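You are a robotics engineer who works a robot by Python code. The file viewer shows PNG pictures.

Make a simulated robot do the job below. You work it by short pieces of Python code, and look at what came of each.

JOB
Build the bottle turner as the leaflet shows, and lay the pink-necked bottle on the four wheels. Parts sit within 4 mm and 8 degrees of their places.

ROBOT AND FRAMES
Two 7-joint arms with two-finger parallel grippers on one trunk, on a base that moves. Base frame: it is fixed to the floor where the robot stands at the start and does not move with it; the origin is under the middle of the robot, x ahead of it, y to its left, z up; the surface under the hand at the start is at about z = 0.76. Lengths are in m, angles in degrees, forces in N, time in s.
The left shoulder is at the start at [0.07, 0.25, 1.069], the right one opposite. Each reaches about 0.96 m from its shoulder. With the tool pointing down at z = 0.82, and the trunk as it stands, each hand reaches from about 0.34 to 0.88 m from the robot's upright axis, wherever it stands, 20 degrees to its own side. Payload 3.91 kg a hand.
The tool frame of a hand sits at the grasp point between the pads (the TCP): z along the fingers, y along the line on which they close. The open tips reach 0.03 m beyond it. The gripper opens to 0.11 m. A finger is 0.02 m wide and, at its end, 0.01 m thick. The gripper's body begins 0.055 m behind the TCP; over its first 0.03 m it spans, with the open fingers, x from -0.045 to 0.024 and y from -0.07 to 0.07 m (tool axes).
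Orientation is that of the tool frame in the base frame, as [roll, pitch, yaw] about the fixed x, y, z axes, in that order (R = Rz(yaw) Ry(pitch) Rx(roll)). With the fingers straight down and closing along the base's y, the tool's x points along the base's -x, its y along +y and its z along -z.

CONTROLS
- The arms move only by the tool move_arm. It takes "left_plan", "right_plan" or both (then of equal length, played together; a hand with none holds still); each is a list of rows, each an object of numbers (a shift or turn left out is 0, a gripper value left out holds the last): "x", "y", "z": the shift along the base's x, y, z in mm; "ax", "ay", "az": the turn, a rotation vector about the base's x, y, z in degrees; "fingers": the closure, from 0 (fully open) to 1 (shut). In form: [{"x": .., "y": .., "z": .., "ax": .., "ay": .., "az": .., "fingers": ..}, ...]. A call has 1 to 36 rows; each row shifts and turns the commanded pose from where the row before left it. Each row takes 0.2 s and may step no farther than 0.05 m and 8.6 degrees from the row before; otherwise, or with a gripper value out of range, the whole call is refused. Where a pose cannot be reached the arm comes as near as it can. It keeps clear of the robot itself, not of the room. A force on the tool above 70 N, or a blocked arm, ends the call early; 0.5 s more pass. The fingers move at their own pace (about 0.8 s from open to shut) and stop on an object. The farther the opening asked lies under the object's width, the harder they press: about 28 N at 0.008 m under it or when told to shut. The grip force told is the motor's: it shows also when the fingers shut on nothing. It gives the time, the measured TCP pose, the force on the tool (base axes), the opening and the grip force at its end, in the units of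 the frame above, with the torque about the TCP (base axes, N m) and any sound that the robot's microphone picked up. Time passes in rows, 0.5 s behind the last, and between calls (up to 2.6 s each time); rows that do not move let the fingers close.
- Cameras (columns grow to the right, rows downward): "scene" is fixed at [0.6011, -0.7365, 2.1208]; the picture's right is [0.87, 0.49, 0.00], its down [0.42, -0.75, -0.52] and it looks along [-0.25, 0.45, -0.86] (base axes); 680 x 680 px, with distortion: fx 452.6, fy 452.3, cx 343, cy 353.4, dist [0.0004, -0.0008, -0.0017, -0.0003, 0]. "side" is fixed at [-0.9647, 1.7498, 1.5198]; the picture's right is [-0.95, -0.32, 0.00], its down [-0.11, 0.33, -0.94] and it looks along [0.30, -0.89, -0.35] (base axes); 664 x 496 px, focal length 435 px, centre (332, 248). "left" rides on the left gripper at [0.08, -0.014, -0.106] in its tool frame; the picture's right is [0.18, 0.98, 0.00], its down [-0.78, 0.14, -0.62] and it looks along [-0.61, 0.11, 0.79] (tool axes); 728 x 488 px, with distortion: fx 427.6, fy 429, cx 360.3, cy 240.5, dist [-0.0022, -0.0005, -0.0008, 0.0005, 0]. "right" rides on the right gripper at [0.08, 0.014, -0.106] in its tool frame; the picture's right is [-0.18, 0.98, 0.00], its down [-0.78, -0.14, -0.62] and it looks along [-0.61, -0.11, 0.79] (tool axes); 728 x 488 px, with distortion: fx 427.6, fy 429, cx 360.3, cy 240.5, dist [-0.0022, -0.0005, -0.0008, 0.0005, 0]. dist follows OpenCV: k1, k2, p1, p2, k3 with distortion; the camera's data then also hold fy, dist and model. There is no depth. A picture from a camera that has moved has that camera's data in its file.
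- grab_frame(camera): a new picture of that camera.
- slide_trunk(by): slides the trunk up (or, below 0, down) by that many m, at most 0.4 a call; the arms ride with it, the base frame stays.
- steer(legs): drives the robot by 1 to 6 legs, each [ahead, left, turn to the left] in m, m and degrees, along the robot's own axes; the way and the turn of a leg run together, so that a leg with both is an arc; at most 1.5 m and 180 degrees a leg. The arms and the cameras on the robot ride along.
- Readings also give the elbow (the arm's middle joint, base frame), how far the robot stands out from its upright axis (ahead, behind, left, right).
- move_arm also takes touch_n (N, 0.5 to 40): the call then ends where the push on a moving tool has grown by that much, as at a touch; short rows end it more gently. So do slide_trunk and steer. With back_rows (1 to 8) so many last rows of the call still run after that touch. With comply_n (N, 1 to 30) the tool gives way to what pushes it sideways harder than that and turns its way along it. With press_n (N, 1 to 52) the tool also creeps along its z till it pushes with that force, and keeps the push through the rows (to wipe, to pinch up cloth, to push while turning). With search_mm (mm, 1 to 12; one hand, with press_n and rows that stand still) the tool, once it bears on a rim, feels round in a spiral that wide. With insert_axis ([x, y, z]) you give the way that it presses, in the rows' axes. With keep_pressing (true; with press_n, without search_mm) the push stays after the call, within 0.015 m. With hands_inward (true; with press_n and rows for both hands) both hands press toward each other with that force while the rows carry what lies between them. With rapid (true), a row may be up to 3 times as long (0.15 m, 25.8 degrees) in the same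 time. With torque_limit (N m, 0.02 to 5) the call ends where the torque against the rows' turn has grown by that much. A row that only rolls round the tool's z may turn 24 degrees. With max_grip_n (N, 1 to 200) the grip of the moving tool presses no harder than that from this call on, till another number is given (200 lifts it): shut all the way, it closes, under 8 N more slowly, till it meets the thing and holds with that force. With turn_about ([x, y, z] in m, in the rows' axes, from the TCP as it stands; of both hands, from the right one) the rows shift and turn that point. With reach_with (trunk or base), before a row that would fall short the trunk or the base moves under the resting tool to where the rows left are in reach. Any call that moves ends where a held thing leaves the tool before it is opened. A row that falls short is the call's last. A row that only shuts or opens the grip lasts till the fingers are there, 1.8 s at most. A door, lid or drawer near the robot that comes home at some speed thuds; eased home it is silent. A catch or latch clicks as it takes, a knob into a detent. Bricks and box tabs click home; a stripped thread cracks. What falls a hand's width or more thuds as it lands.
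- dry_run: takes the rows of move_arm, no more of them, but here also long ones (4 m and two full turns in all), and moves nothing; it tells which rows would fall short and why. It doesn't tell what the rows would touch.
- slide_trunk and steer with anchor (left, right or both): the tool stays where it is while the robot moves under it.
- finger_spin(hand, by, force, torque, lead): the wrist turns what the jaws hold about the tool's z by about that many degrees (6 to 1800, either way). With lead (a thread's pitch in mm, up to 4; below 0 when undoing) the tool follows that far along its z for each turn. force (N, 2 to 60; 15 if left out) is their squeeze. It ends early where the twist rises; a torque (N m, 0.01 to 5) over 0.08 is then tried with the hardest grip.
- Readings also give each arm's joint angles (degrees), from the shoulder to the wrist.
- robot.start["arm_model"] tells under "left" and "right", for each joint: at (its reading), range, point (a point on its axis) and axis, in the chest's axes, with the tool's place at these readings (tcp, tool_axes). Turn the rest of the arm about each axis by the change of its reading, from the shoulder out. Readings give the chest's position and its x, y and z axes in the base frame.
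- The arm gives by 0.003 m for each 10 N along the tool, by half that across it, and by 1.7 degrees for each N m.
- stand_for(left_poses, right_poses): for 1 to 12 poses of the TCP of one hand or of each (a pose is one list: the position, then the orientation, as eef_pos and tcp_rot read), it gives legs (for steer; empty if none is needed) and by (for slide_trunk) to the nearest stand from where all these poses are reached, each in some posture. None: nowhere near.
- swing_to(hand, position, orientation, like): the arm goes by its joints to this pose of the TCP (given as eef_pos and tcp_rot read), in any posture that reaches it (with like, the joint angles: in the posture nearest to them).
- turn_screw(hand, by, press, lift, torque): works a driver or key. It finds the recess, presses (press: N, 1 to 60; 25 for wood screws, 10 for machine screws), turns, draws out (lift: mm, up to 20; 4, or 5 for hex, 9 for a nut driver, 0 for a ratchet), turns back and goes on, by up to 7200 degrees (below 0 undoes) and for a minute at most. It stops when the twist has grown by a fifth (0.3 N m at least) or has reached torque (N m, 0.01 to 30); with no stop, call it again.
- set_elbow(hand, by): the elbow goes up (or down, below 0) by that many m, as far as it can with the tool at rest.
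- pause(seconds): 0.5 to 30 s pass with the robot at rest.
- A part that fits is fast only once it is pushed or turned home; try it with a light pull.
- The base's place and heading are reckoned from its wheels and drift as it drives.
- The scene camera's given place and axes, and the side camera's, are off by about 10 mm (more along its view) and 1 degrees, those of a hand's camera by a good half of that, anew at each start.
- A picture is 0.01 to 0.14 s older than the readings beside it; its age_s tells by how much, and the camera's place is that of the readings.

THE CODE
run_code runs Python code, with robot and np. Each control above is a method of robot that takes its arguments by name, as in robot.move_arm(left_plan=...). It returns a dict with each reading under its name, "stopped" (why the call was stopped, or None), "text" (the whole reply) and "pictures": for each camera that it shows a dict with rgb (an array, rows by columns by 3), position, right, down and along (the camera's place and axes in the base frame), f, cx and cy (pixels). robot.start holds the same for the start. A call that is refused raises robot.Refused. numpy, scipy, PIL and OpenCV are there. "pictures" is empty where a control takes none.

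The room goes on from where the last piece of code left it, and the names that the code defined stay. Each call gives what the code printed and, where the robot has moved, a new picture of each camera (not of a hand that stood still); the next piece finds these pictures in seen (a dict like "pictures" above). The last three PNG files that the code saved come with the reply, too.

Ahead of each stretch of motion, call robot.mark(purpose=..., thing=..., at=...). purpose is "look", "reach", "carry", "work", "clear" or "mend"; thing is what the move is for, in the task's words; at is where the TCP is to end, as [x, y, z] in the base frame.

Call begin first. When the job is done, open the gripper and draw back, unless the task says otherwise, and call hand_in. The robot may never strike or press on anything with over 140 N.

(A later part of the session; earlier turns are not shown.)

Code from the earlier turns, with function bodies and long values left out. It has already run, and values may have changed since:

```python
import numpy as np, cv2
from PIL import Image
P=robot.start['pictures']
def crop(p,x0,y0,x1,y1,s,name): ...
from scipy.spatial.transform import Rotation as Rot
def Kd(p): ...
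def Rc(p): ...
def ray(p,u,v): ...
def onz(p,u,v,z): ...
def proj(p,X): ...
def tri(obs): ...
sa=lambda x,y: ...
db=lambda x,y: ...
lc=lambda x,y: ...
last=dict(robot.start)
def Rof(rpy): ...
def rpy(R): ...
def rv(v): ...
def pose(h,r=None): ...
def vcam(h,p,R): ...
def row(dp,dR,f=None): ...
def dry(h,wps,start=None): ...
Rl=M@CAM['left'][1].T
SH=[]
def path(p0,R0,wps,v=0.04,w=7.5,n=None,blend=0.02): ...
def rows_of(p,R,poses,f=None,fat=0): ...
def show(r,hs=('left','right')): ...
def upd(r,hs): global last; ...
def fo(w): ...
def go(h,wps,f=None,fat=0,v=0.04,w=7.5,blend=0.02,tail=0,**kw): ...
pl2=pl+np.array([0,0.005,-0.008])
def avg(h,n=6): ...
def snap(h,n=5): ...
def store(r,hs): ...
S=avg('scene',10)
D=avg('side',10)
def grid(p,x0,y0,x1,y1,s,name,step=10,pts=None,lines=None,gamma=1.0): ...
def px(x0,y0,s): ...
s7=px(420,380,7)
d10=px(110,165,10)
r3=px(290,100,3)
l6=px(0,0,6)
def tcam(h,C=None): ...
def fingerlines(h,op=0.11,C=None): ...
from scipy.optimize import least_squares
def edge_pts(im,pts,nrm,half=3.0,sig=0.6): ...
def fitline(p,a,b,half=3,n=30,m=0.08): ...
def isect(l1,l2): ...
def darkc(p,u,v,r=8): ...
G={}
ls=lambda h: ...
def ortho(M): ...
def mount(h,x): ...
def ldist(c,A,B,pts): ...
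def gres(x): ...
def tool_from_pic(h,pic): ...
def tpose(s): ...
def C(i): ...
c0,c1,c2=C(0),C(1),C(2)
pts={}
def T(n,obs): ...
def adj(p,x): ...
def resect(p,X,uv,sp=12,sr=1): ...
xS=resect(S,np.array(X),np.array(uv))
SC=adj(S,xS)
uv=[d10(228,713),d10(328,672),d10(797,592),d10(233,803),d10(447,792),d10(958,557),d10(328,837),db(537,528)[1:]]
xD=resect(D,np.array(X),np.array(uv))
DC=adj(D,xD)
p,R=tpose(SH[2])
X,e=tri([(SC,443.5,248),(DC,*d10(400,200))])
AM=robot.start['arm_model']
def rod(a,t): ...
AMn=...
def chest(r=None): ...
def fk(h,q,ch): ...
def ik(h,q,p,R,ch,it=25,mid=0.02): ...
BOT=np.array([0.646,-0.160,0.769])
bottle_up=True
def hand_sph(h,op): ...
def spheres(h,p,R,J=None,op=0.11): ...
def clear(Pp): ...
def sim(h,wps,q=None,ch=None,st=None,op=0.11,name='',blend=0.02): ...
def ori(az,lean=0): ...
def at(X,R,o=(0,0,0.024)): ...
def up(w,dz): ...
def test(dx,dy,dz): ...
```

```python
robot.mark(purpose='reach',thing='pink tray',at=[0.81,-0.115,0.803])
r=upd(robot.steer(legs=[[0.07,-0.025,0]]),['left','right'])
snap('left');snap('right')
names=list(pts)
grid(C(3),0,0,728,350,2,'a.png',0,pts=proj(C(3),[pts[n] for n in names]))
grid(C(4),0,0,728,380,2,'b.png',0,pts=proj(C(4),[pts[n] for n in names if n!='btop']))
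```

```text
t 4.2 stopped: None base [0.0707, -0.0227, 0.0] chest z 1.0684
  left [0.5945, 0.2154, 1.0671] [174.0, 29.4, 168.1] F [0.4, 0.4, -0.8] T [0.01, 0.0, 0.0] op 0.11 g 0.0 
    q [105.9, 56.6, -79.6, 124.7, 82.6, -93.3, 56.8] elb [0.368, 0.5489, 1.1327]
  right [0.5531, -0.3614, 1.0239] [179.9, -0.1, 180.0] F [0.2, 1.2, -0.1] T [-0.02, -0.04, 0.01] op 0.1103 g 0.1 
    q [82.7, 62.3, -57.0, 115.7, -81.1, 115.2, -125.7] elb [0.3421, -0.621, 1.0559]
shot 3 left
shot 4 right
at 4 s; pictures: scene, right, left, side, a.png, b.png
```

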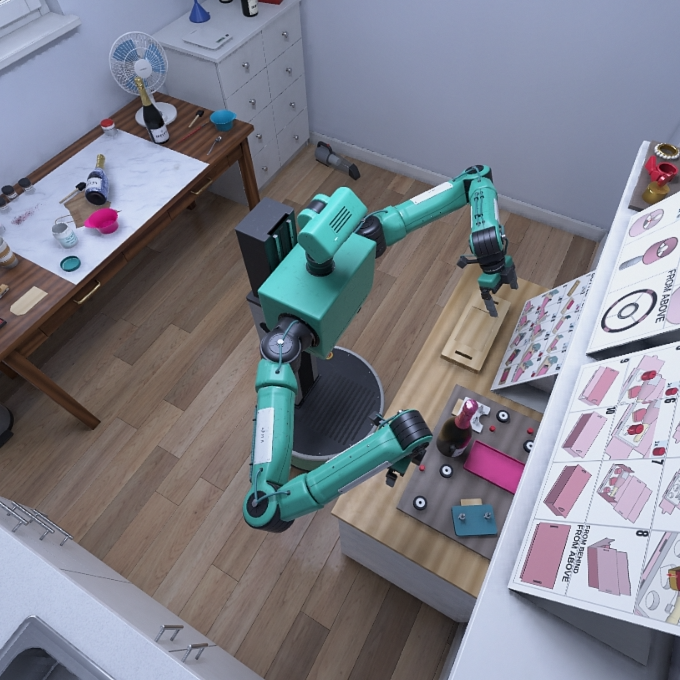

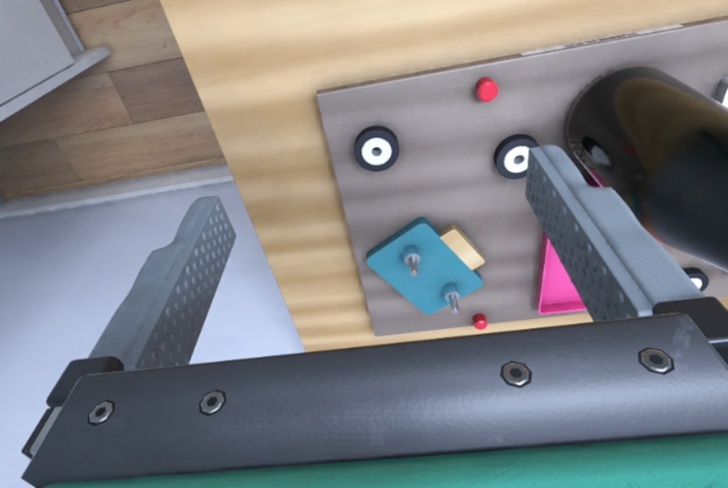

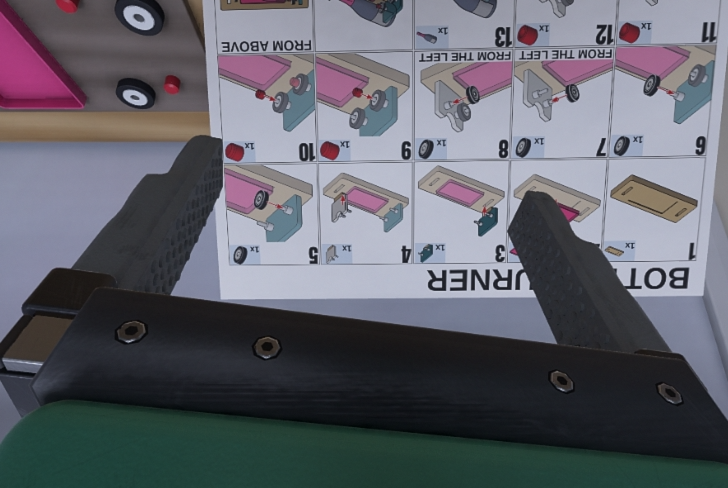

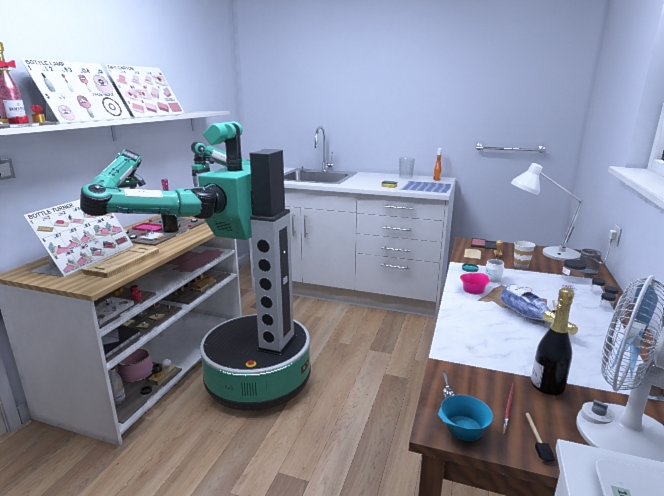

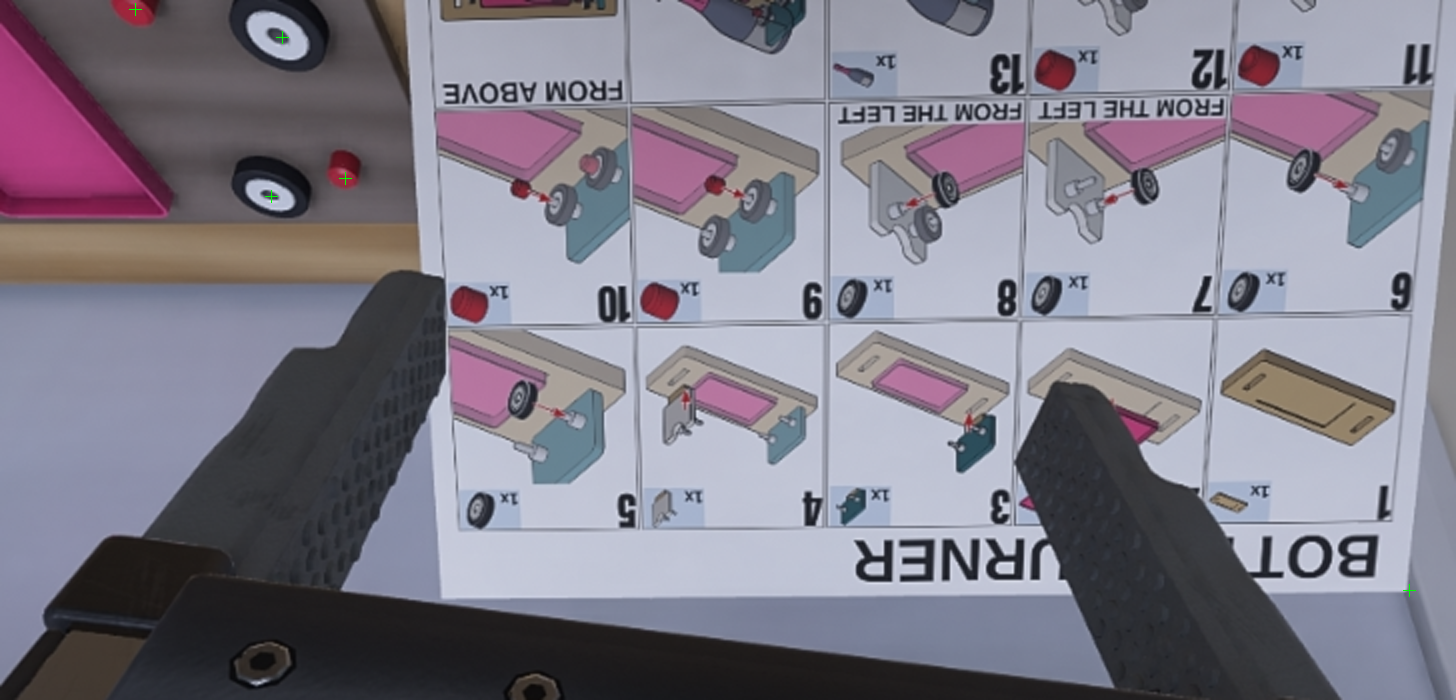

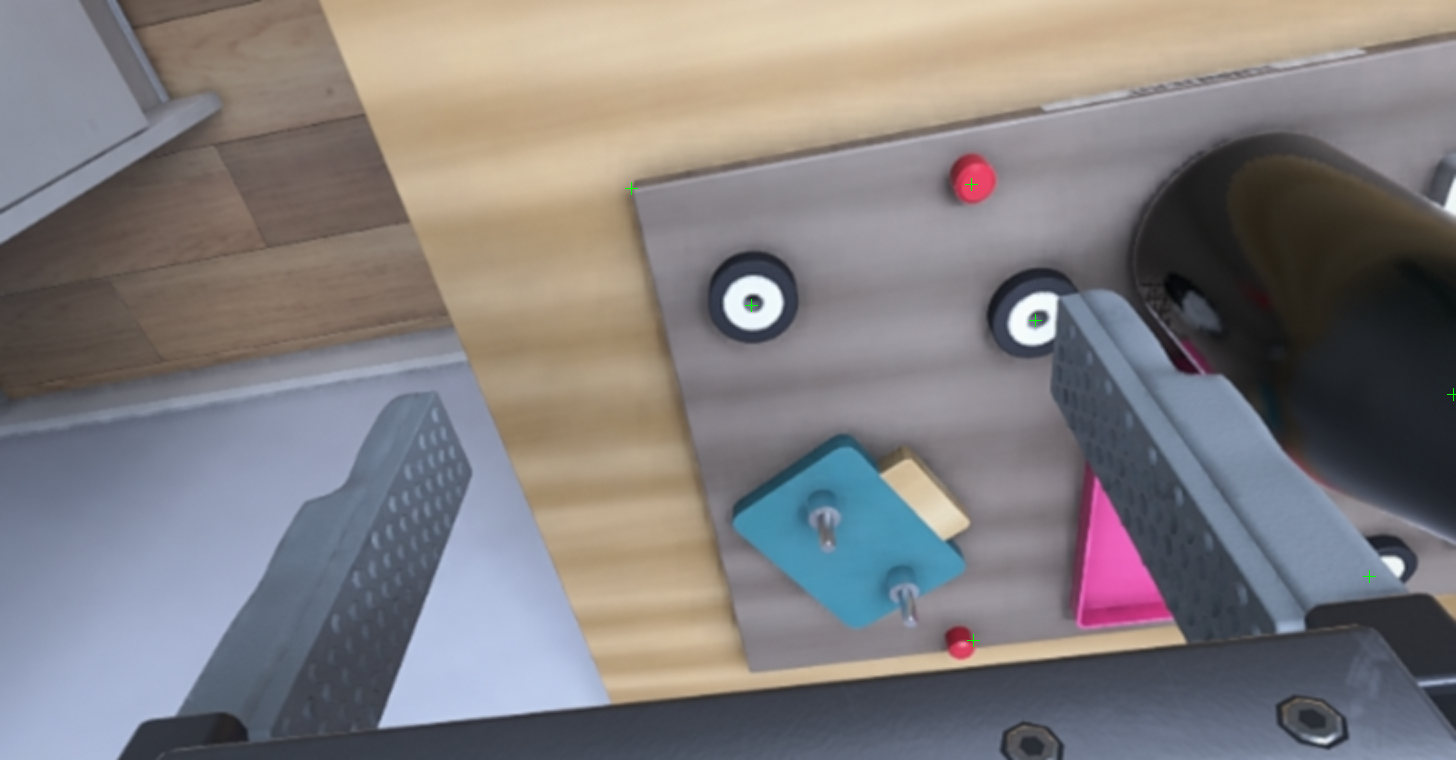

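```python
A=lambda *a:np.array(a,float)
EST={'left':tpose(SH[3]),'right':tpose(SH[4])}
def move(plans,v=0.04,w=7.5,blend=0.02,tail=0,pic=True,n=None,**kw):
    """plans: {hand:(waypoints,f,fat)}"""
    ps={h:path(*EST[h],a[0],v,w,blend=blend) for h,a in plans.items()}
    N=n or max(len(x) for x in ps.values()); rows={}
    for h,a in plans.items():
        rows[h]=rows_of(*EST[h],path(*EST[h],a[0],v,w,n=N,blend=blend),*a[1:])+[{}]*tail
    for i in range(0,N+tail,36):
        r=upd(robot.move_arm(**{h+'_plan':rows[h][i:i+36] for h in plans},**kw),list(plans))
        if r['stopped']: break
    for h,a in plans.items(): fuse(h,None if (r['stopped'] or 'press_n' in kw or 'comply_n' in kw) else a[0][-1])
    return r
def fuse(h,tgt=None):
    snap(h,4); q,Q=tpose(SH[-1])
    if tgt is not None:
        e=(q-tgt[0]); er=Rot.from_matrix(Q@tgt[1].T).as_rotvec(degrees=True); print('  ',h,'err mm',np.round(e*1e3,1),'deg',np.round(er,2))
        SH[-1]['cmd']=tgt
        if np.linalg.norm(e)<0.0025 and np.linalg.norm(er)<0.6: q=tgt[0]+0.5*e; Q=rv(0.5*er)@tgt[1]
    EST[h]=(q,Q); SH[-1]['fit']=(q,Q)
def go(h,wps,f=None,fat=0,**kw): return move({h:(wps,f,fat)},**kw)
tray=at([0.808,-0.115,0.78],ori(180))
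w1=(A(0.665,0.02,0.985),ori(176,8))
sim('left',[w1,up(tray,0.07),tray],op=0.04); print(dry('left',[w1,up(tray,0.07),tray])['text'])
go('left',[w1])
```

```text
l q [ 84 -12 -92  30  87 -85  43] elb [0.52 0.12 1.03] err 0/0 {'bot': 24, 'leaf': 85, 'tab': 9, 'shelf': 139}
every row is in reach
t 7.0 stopped: None base [0.0706, -0.0227, 0.0] chest z 1.0696
  left [0.6669, 0.0207, 0.9846] [-179.9, 8.0, 175.8] F [0.3, 0.0, -1.1] T [0.0, 0.0, 0.01] op 0.11 g 0.1 
    q [98.0, 23.8, -84.7, 96.0, 90.4, -94.6, 68.0] elb [0.5128, 0.3685, 1.125]
  * left joints allow a turn about the tool's z of [240.0, -100.0]
shot 5 left
   left err mm [2.2 0.3 0. ] deg [-0.04  0.02 -0.26]
at 7 s; pictures: scene, left, side
```

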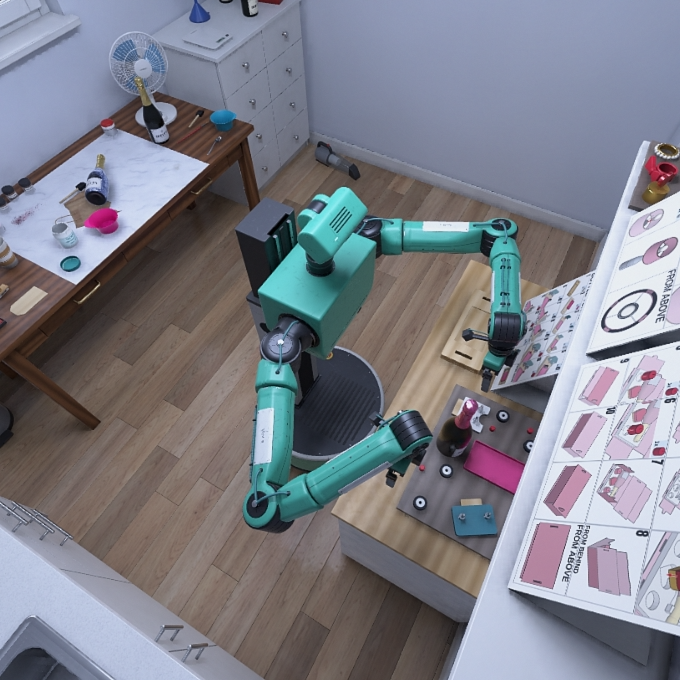

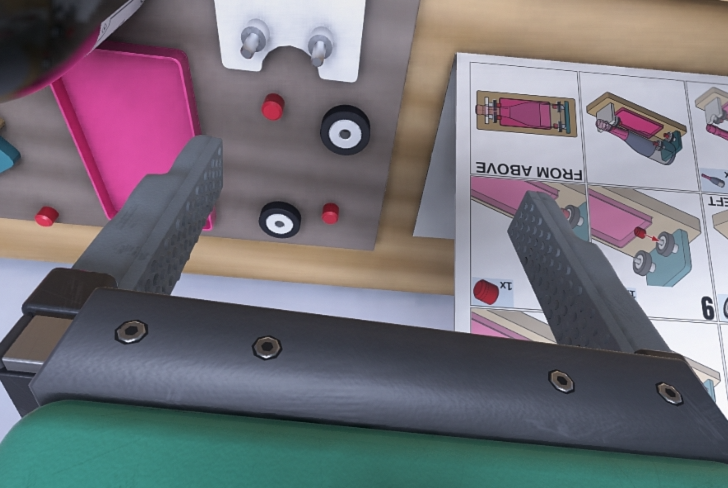

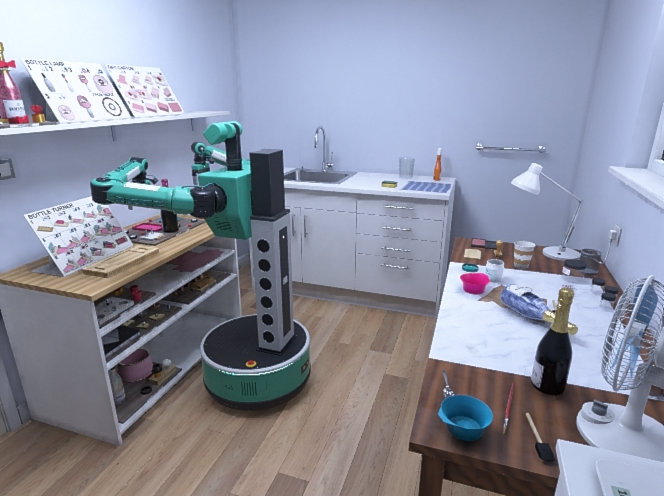

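```python
def circ(c,r,n=(0,0,1),m=40,a0=0,a1=360,ref=None):
    n=np.array(n,float);n/=np.linalg.norm(n)
    e=np.array(ref,float) if ref is not None else (A(1,0,0) if abs(n[0])<0.9 else A(0,1,0))
    e=e-n*(e@n); e/=np.linalg.norm(e); f=np.cross(n,e); t=np.radians(np.linspace(a0,a1,m))
    return np.array(c,float)+r*(np.cos(t)[:,None]*e+np.sin(t)[:,None]*f)
def seg(a,b,m=20,t0=0,t1=1): return np.array(a,float)+np.linspace(t0,t1,m)[:,None]*(np.array(b,float)-np.array(a,float))
def gmask(h,op):
    m=np.zeros((488,728),np.uint8); c=tcam(h)
    for s in(-1,1):
        for z0,z1,t in((0.031,0.012,0.0115),(0.014,-0.055,0.0165)):
            q=proj(c,[[x,s*(op/2+y),z] for x in(-.0105,.0105) for y in(-.0007,t) for z in(z0,z1)])
            cv2.fillConvexPoly(m,cv2.convexHull(q.round().astype(np.int32)),1)
    a,b=G[h]['body'][:2]; yy,xx=np.mgrid[:488,:728]; m[yy>a[1]+(xx-a[0])*(b[1]-a[1])/(b[0]-a[0])-3]=1
    return cv2.dilate(m,np.ones((3,3),np.uint8))
def C(i):
    s=SH[i]; c=vcam(s['h'],*s.get('fit',None) or tpose(s)); c['rgb']=s['pic']['rgb']; c['mask']=gmask(s['h'],s['op']); return c
def TC(i):
    s=SH[i]; c=tcam(s['h']); c['rgb']=s['pic']['rgb']; c['mask']=gmask(s['h'],s['op']); return c
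def match(c,curves,half,thr=2.0):
    uv=[proj(c,k) for k in curves]; tg=np.vstack([np.gradient(u,axis=0) for u in uv]); uv=np.vstack(uv)
    nr=np.c_[-tg[:,1],tg[:,0]]; nr/=np.linalg.norm(nr,axis=1)[:,None]+1e-12
    H,W=c['rgb'].shape[:2]; ok=(uv[:,0]>3)&(uv[:,0]<W-4)&(uv[:,1]>3)&(uv[:,1]<H-4)
    if 'mask' in c:
        ii=np.clip(uv.round().astype(int),0,[W-1,H-1]); ok&=c['mask'][ii[:,1],ii[:,0]]==0
    q=uv.copy(); s=np.zeros(len(uv))
    if ok.any(): q[ok],s[ok]=edge_pts(c['rgb'],uv[ok],nr[ok],half)
    return q,nr,ok&(s>thr)
def efit(cams,model,x0,sig,halves=(5,3,2,1.5),thr=2.0,quiet=False):
    """model(x,cam)->list of 3D curves"""
    x=np.array(x0,float); x0=x.copy(); sig=np.array(sig,float)
    for hf in halves:
        ms=[match(c,model(x,c),hf,thr) for c in cams]
        def f(y):
            z=x0+y*sig
            e=np.concatenate([(((proj(c,np.vstack(model(z,c)))-q)*n).sum(1))[ok] for c,(q,n,ok) in zip(cams,ms)])
            k=max(0.4,hf/4); return np.r_[np.sign(e)*k*np.sqrt(np.log1p((e/k)**2))/0.7,y]
        s=least_squares(f,(x-x0)/sig,diff_step=None,x_scale=1.0); x=x0+s.x*sig
    e=s.fun[:-len(x)]*0.7; sd=np.sqrt(np.diag(np.linalg.inv(s.jac.T@s.jac)))*sig
    if not quiet: print('fit',np.round(x,2),'sd',np.round(sd,2),'n',len(e),'med px %.2f'%(np.median(np.abs(e)) if len(e) else -1))
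    return x
def over(c,curves,name,pad=25,size=1300,box=None,gamma=1.0,step=20):
    uv=[proj(c,k) for k in curves]; a=np.vstack(uv); H,W=c['rgb'].shape[:2]
    x0,y0,x1,y1=box or (int(max(0,a[:,0].min()-pad)),int(max(0,a[:,1].min()-pad)),int(min(W,a[:,0].max()+pad)),int(min(H,a[:,1].max()+pad)))
    grid(c,x0,y0,x1,y1,min(10,size/max(x1-x0,(y1-y0)*1.2)),name,step,lines=uv,gamma=gamma)
OBS={}
def hubobs(i,n):
    c=C(i); X=pts[n]
    q,nr,ok=match(c,[circ(X,0.012)],4,12)
    if ok.sum()<16: return
    x=efit([c],lambda x,c:[circ(A(x[0],x[1],X[2]*1e3)/1e3,x[2]/1e3)],[X[0]*1e3,X[1]*1e3,12],[5,5,1],halves=(4,3,2),thr=12,quiet=True)
    OBS[(i,n)]=proj(c,A(x[0]/1e3,x[1]/1e3,X[2]))[0]; print(i,n,np.round(x,2),ok.sum())
for i in range(6):
    for n in('wA','wB','wR1','wR2'): hubobs(i,n)
grid(C(5),20,0,400,250,4,'a.png',20)
im=SH[5]['pic']['rgb'][::-1,::-1]; crop(im,30,305,265,435,6.5,'b.png')
```

```text
0 wA [761.37   7.61  13.07] 40
0 wR2 [ 672.61 -244.03   13.02] 25
1 wA [761.75   8.33  12.43] 17
1 wR1 [ 644.05 -368.97   13.15] 40
1 wR2 [ 672.94 -244.63   13.06] 40
2 wA [762.5    5.52  13.06] 40
2 wB [868.4  -49.35  12.98] 40
3 wA [761.51   4.97  13.02] 40
3 wB [867.46 -49.8   12.99] 39
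4 wR1 [ 643.23 -367.61   13.15] 40
4 wR2 [ 672.16 -243.05   13.15] 26
5 wA [759.89   7.18  13.02] 35
5 wB [866.14 -47.95  13.01] 40
at 7 s; pictures: a.png, b.png
```

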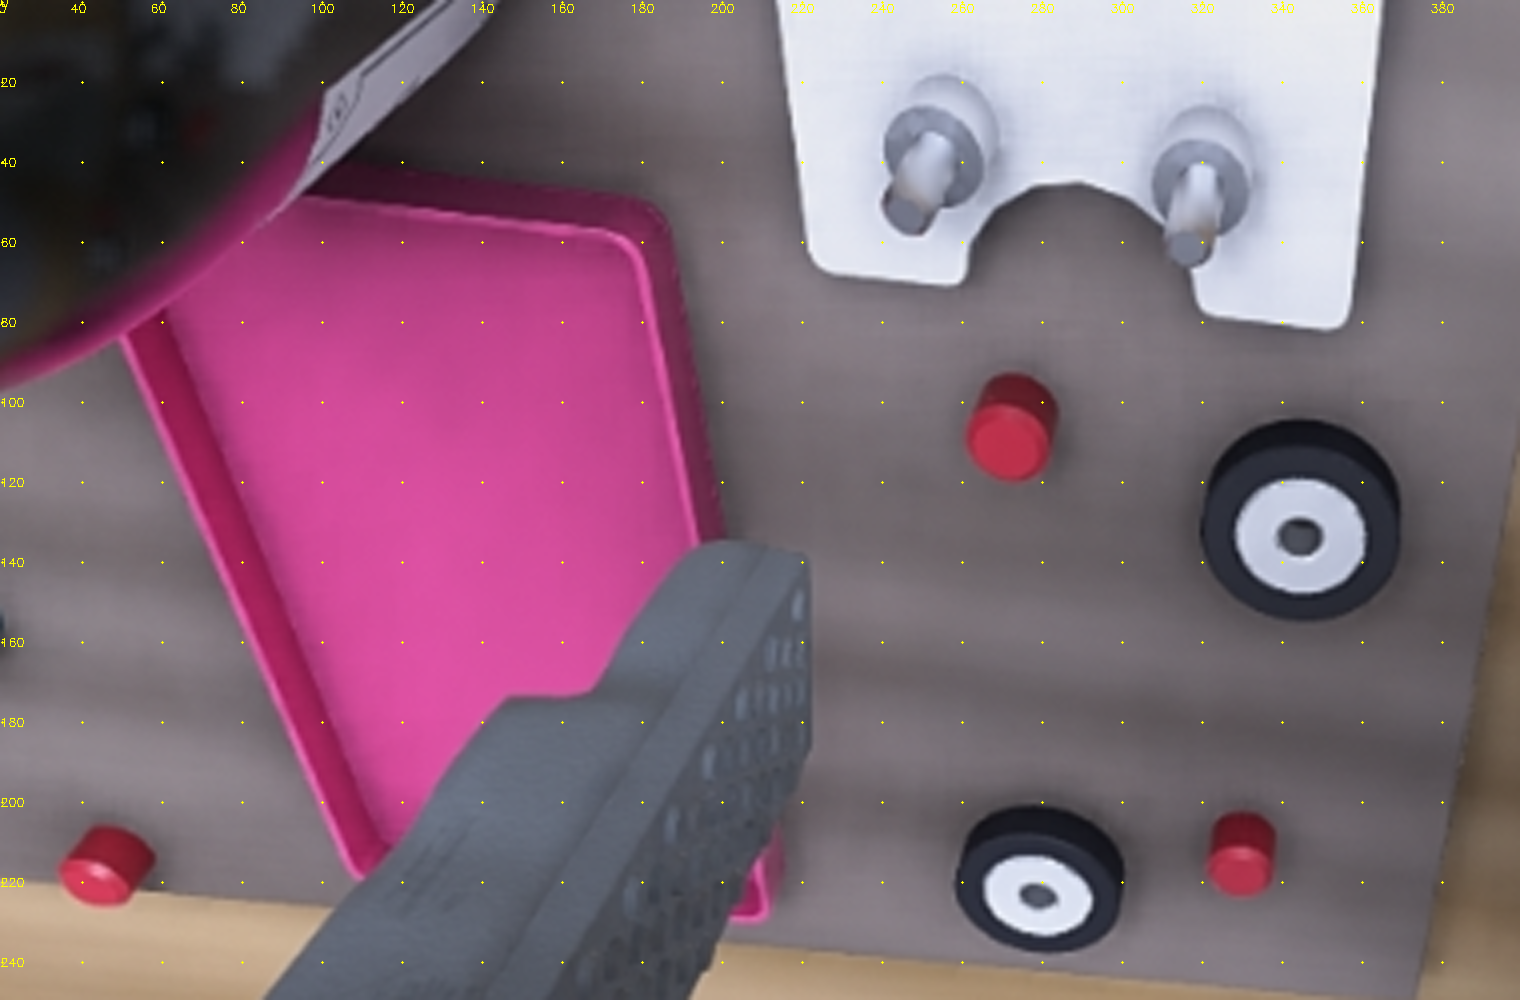

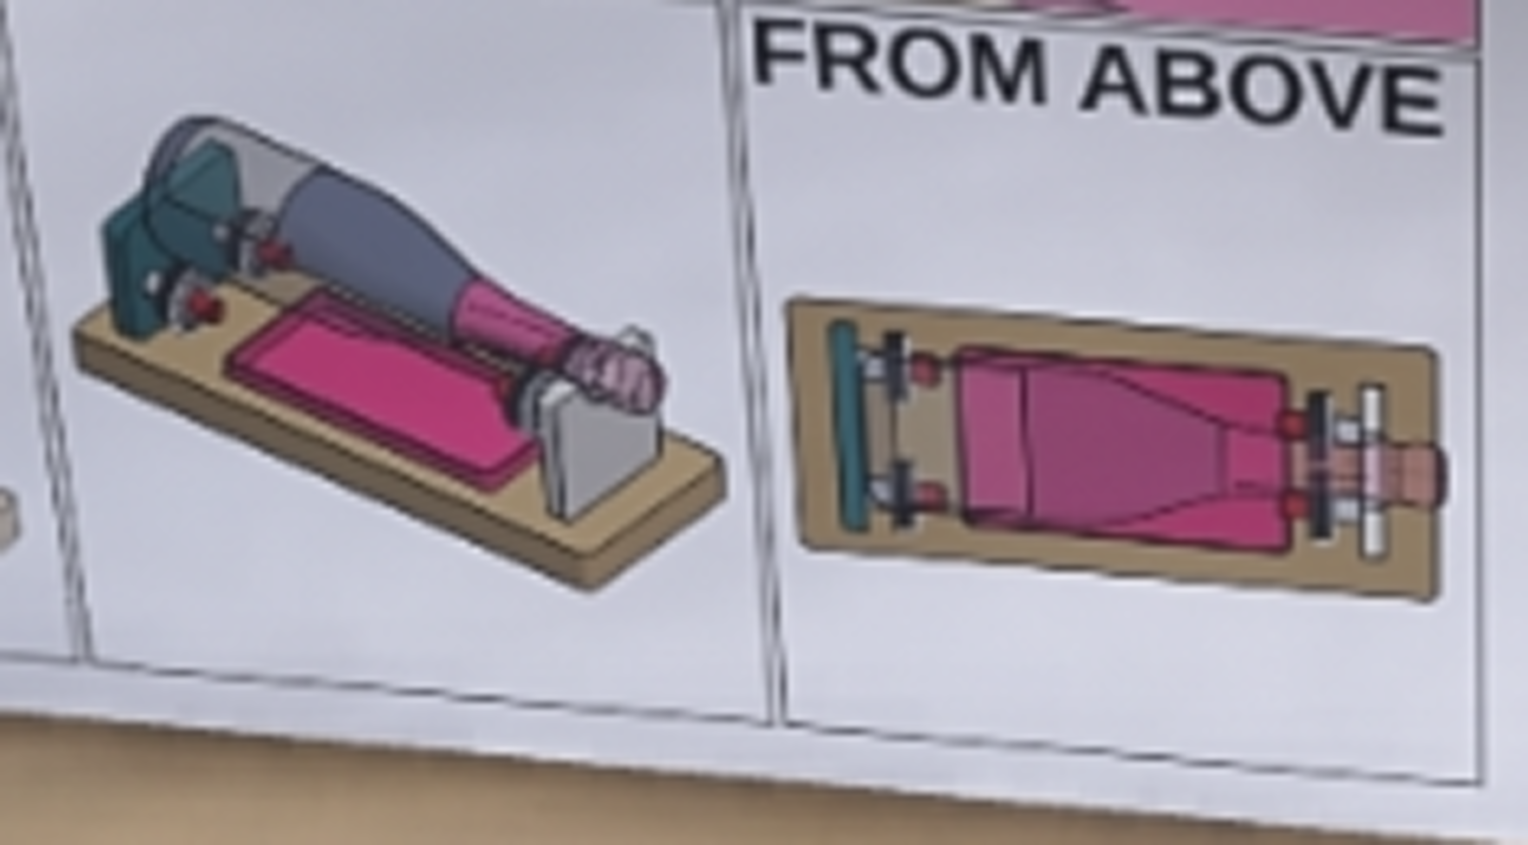

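```python
c5=C(5); a4=px(20,0,4)
pts['wA']=A(0.7607,0.0068,0.780);pts['wB']=A(0.8665,-0.0484,0.780);pts['wR1']=A(0.6434,-0.368,0.780);pts['wR2']=A(0.6723,-0.2434,0.780)
T('c4',[(C(4),480,323.5),(c5,*a4(93,882))]); T('cB',[(C(3),172,88.5),(c5,*a4(1241,872))]); T('cA',[(C(0),223,273),(C(2),*l6(505,398)),(c5,*a4(1009,442))])
T('cR',[(C(4),487,90.5),(c1,*r3(508,213))])
T('trayFR',[(C(4),539,313.5),(c5,*a4(355,882))]); T('trayFL',[(C(3),85,108),(c5,*a4(772,922))])
print([onz(c5,*a4(*q),0.781) for q in [(640,260),(697,535),(765,905),(310,200),(600,231)]])
tray=at([0.808,-0.1165,0.780],ori(180))
mid=(A(0.765,-0.07,0.91),ori(179,3))
sim('left',[mid,up(tray,0.04)],op=0.05)
go('left',[mid,up(tray,0.04)],f=fo(0.026))
```

```text
c4 [ 0.8891 -0.2771  0.7826] [0.0007, 0.0007]
cB [0.8496 0.0009 0.7826] [0.0003, 0.0003]
cA [ 0.7438 -0.0492  0.7833] [0.0003, 0.0004, 0.0005]
cR [ 0.6026 -0.2734  0.7867] [0.0003, 0.0003]
trayFR [ 0.8774 -0.21    0.7862] [0.0001, 0.0001]
trayFL [ 0.8766 -0.1109  0.7875] [0.0003, 0.0003]
[array([ 0.7173, -0.1143,  0.781 ]), array([ 0.7733, -0.1136,  0.781 ]), array([ 0.8773, -0.1145,  0.781 ]), array([ 0.7134, -0.1702,  0.781 ]), array([ 0.7128, -0.1204,  0.781 ])]
         l q [ 87 -12 -90  32  88 -88  44] elb [0.53 0.12 1.05] err 0/0 {'bot': 32, 'leaf': 82, 'tab': 49, 'shelf': 138}
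t 9.1 stopped: None base [0.0705, -0.0226, 0.0] chest z 1.0661
  left [0.8075, -0.1164, 0.8427] [179.7, 0.2, -179.7] F [-0.2, 0.8, 0.4] T [0.0, -0.01, 0.01] op 0.0263 g 0.1 
    q [87.4, -10.3, -89.8, 35.1, 87.6, -88.3, 45.8] elb [0.5301, 0.1327, 1.0493]
  * left joints allow a turn about the tool's z of [210.0, -120.0]
shot 6 left
   left err mm [-0.4  0.4 -0.9] deg [ 0.31 -0.12  0.3 ]
at 9 s; pictures: scene, left, side
```

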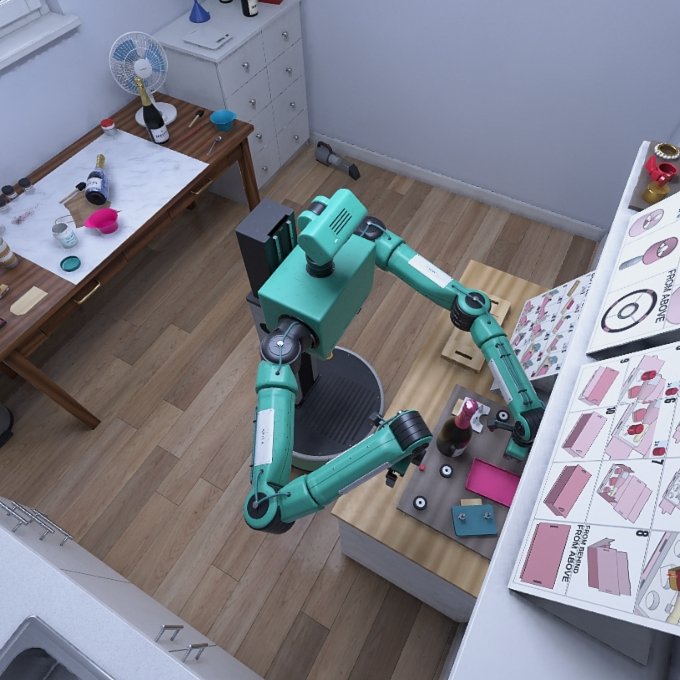

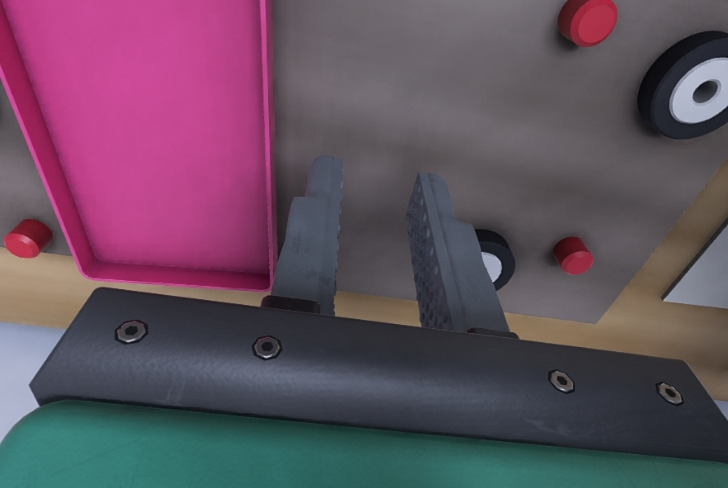

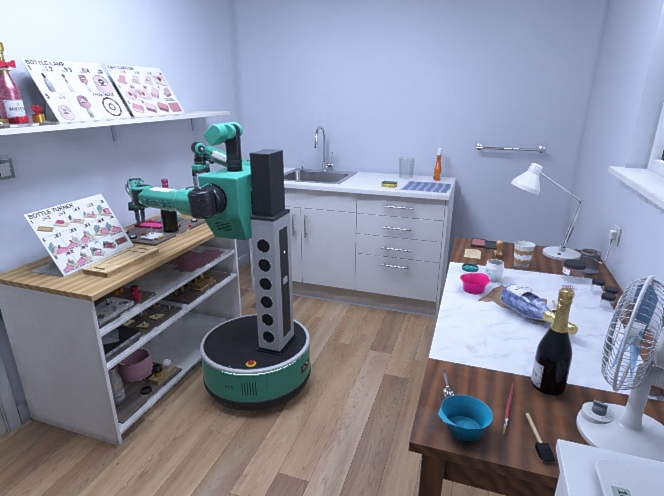

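```python
S2=adj(avg('scene',6),xS); grid(S2,410,380,550,550,7,'a.png',0)
c6=C(6); snap('left'); print('diff',np.abs(SH[7]['pic']['rgb'].astype(int)-SH[6]['pic']['rgb']).mean())
grid(C(7),0,0,360,310,4,'b.png',20,pts=proj(c6,[pts['c4']]))
for n,uv in dict(c4=(22,243),cA=(590,22),cB=(577,262),wA=(707,91)).items(): print(n,onz(c6,*uv,pts[n][2]),pts[n])
for uv in[(268,5),(271,150),(273,288),(82,276),(2,80)]: print(onz(c6,*uv,0.783))
```

```text
shot 7 left
diff 4.473322186693088
c4 [ 0.8894 -0.2776  0.7826] [ 0.8891 -0.2771  0.7826]
cA [ 0.7454 -0.0509  0.7833] [ 0.7438 -0.0492  0.7833]
cB [0.8501 0.0003 0.7826] [0.8496 0.0009 0.7826]
wA [0.76   0.0091 0.78  ] [0.7607 0.0068 0.78  ]
[ 0.7612 -0.1629  0.783 ]
[ 0.8157 -0.1586  0.783 ]
[ 0.8971 -0.1528  0.783 ]
[ 0.9069 -0.2526  0.783 ]
[ 0.8054 -0.2614  0.783 ]
at 9 s; pictures: a.png, b.png
```

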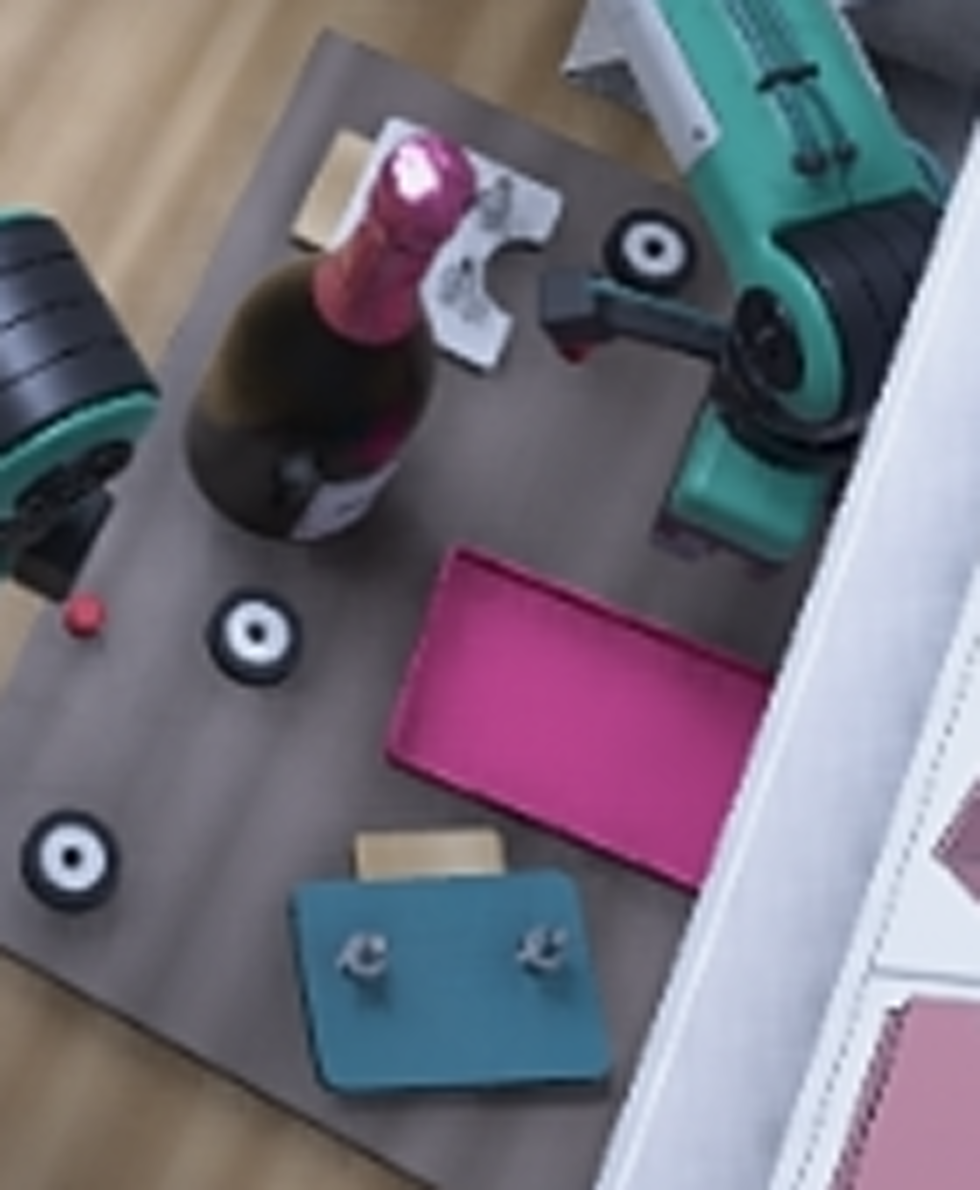

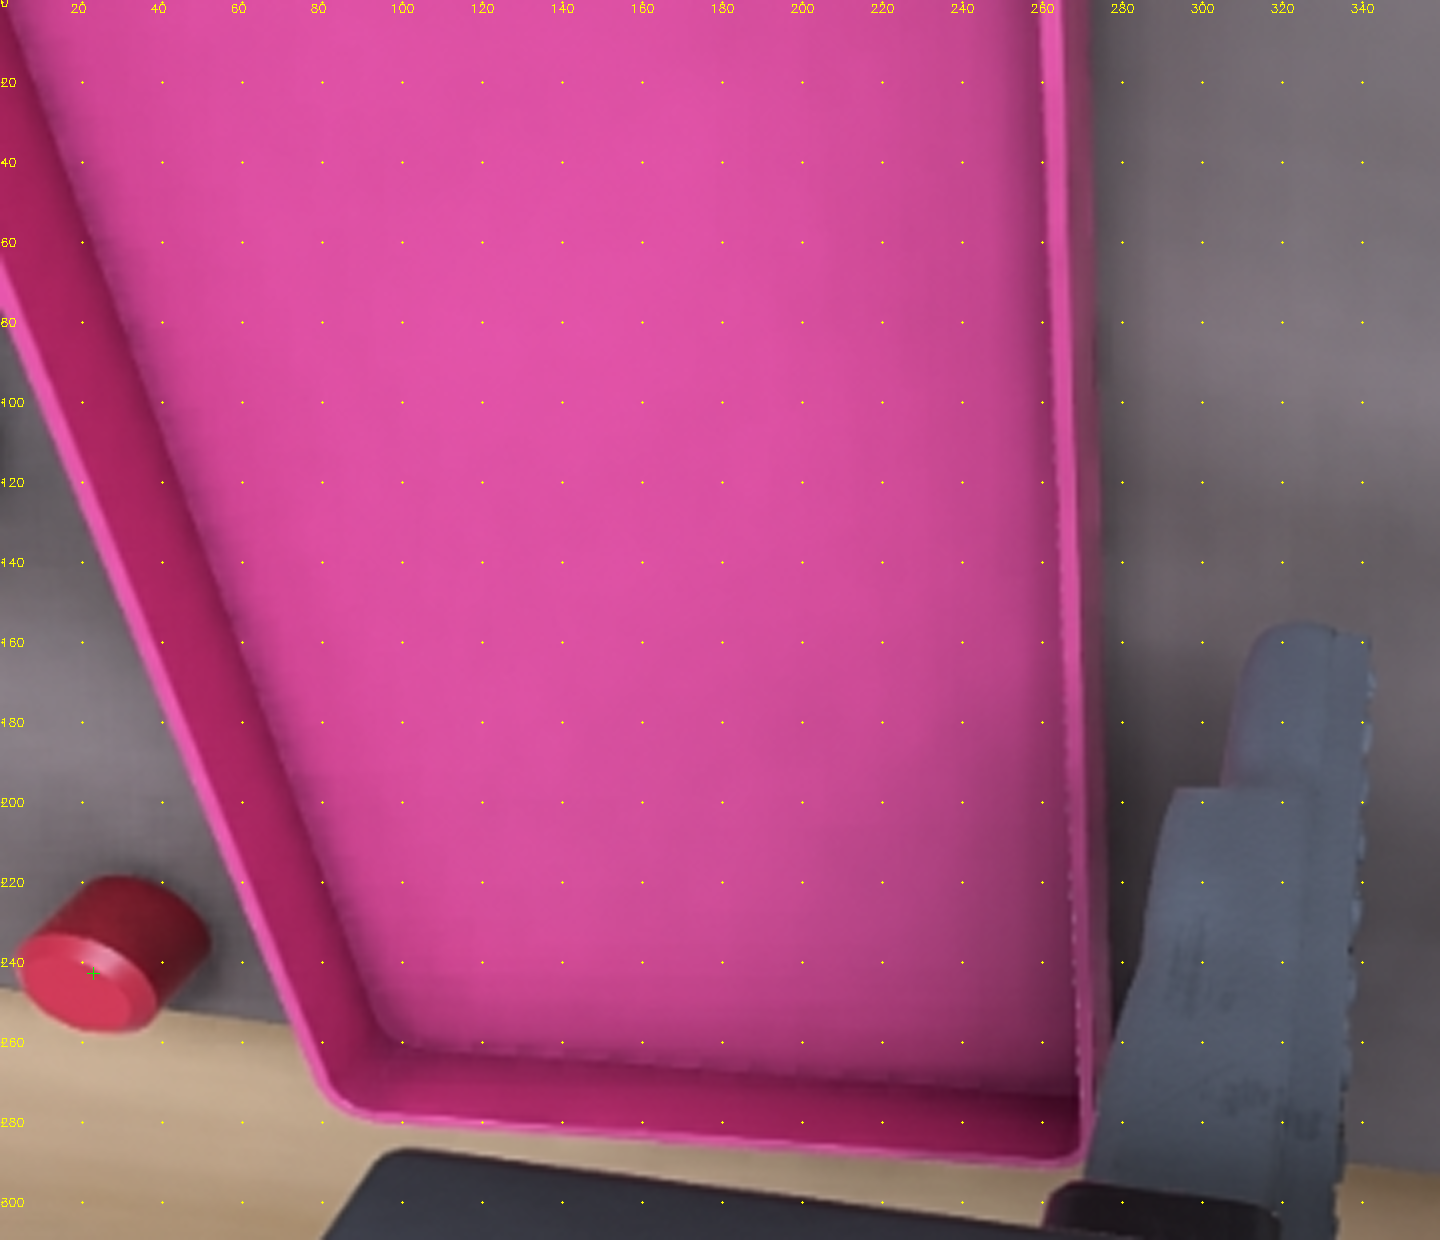

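```python
def tray_m(x,c):
    R=rv([0,0,x[3]]); o=x[:3]/1e3; L,W=0.084,x[4]/2e3; t=x[5]/1e3
    cs=[seg([-L+.01,-W,0],[L-.01,-W,0]),seg([L,-W+.01,0],[L,W-.01,0]),seg([-L+.01,W,0],[L-.03,W,0]),seg([-L+.01,W-t,0],[L-.03,W-t,0]),seg([-L+.01,-W+t,0],[L-.04,-W+t,0])]
    return [k@R.T+o for k in cs]
xt=efit([C(7)],tray_m,[817.5,-209,783,4.4,100,2],[5,5,0.5,2,3,0.3],halves=(4,2,1.5,1.5))
over(C(7),tray_m(xt,0),'a.png',box=(0,0,360,310))
print('scene',[onz(S2,*px(410,380,7)(*q),0.783) for q in[(455,543),(385,755)]])
PH=np.array([0,4,10,60,100,120,135,150,170,185,210,240,270,280,296])/1e3
PR=np.array([36,41,43,43,43,42,39,34,26,21,17,15,15,17,17])/1e3
def bottle_sil(c,o,b=A(0,0,1),PR=PR,h0=0,h1=0.296,m=60):
    hs=np.linspace(h0,h1,m); r=np.interp(hs,PH,PR); dr=(np.interp(hs+.004,PH,PR)-np.interp(hs-.004,PH,PR))/.008; out=[[],[]]
    for h_,r_,d_ in zip(hs,r,dr):
        v=c['position']-(o+b*h_); va=v@b; vp=v-va*b; D_=np.linalg.norm(vp); e=vp/D_; f=np.cross(b,e); cs=(r_+d_*va)/D_
        cs=np.clip(cs,-1,1)
        for k,s in enumerate((-1,1)): out[k].append(o+b*h_+r_*(cs*e+s*np.sqrt(1-cs*cs)*f))
    return [np.array(k) for k in out]
BOT=A(0.648,-0.160,0.768)
ims=[]
for c,box in((C(0),(0,130,240,330)),(C(1),(488,120,728,320)),(C(4),(488,50,728,290)),(C(5),(0,0,240,160)),(S2,(420,390,500,470)),(DC,(140,170,200,240))):
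    grid(c,*box,520/(box[2]-box[0]),'t.png',0,lines=[proj(c,k) for k in bottle_sil(c,BOT)+[circ(BOT+[0,0,.008],0.043)]],gamma=0.7); im=np.zeros((560,520,3),np.uint8); t=np.array(Image.open('t.png'))[:560,:520]; im[:t.shape[0],:t.shape[1]]=t; ims.append(im)
Image.fromarray(np.vstack([np.hstack(ims[:3]),np.hstack(ims[3:])])).save('b.png')
for x_,ln,rl in((0.815,0,0),(0.815,3,3),(0.82,3,3),(0.825,3,3),(0.825,5,4)):
    Rg=rv([0,0,4.4])@rv([-rl,0,0])@ori(180,ln); w=at([x_,-0.159,0.780],Rg); sim('left',[up(w,0.03),w],op=0.026); print(dry('left',[up(w,0.03),w])['text'])
```

```text
fit [ 818.82 -209.09  783.02    4.89  100.65    1.86] sd [0.54 0.2  0.49 0.08 0.33 0.08] n 76 med px 0.11
scene [array([ 0.7318, -0.1667,  0.783 ]), array([ 0.7395, -0.2669,  0.783 ])]
         l q [ 84 -21 -91  13  87 -85  41] elb [0.51 0.06 1.03] err 35/81 {'bot': 28, 'leaf': 101, 'tab': 9, 'shelf': 238}
left hand would fall short: row 1 (row 1: joint 2 at its end (1 is at the shoulder); short by 0.009 m and 1.0 degrees; no clear posture reaches the last pose from here; it does with the base 0.1 m ahead and 0.0 to the left; it does with the tool turned by [2.0, -30.0, 0.0] degrees about the base axes; with reach_with the robot looks for a place from which the rows are in reach)
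         l q [ 84 -19 -90  22  86 -81  45] elb [0.51 0.08 1.03] err 0/0 {'bot': 17, 'leaf': 118, 'tab': 7, 'shelf': 238}
every row is in reach
         l q [ 84 -21 -90  16  86 -81  42] elb [0.5  0.06 1.03] err 0/0 {'bot': 22, 'leaf': 118, 'tab': 7, 'shelf': 238}
every row is in reach
         l q [ 84 -23 -89   2  87 -80  33] elb [0.5  0.05 1.03] err 69/69 {'bot': 27, 'leaf': 99, 'tab': 7, 'shelf': 238}
every row is in reach
         l q [ 84 -19 -90  21  86 -79  45] elb [0.51 0.08 1.03] err 0/0 {'bot': 21, 'leaf': 117, 'tab': 7, 'shelf': 238}
every row is in reach
at 9 s; pictures: scene, side, a.png, t.png, b.png
```

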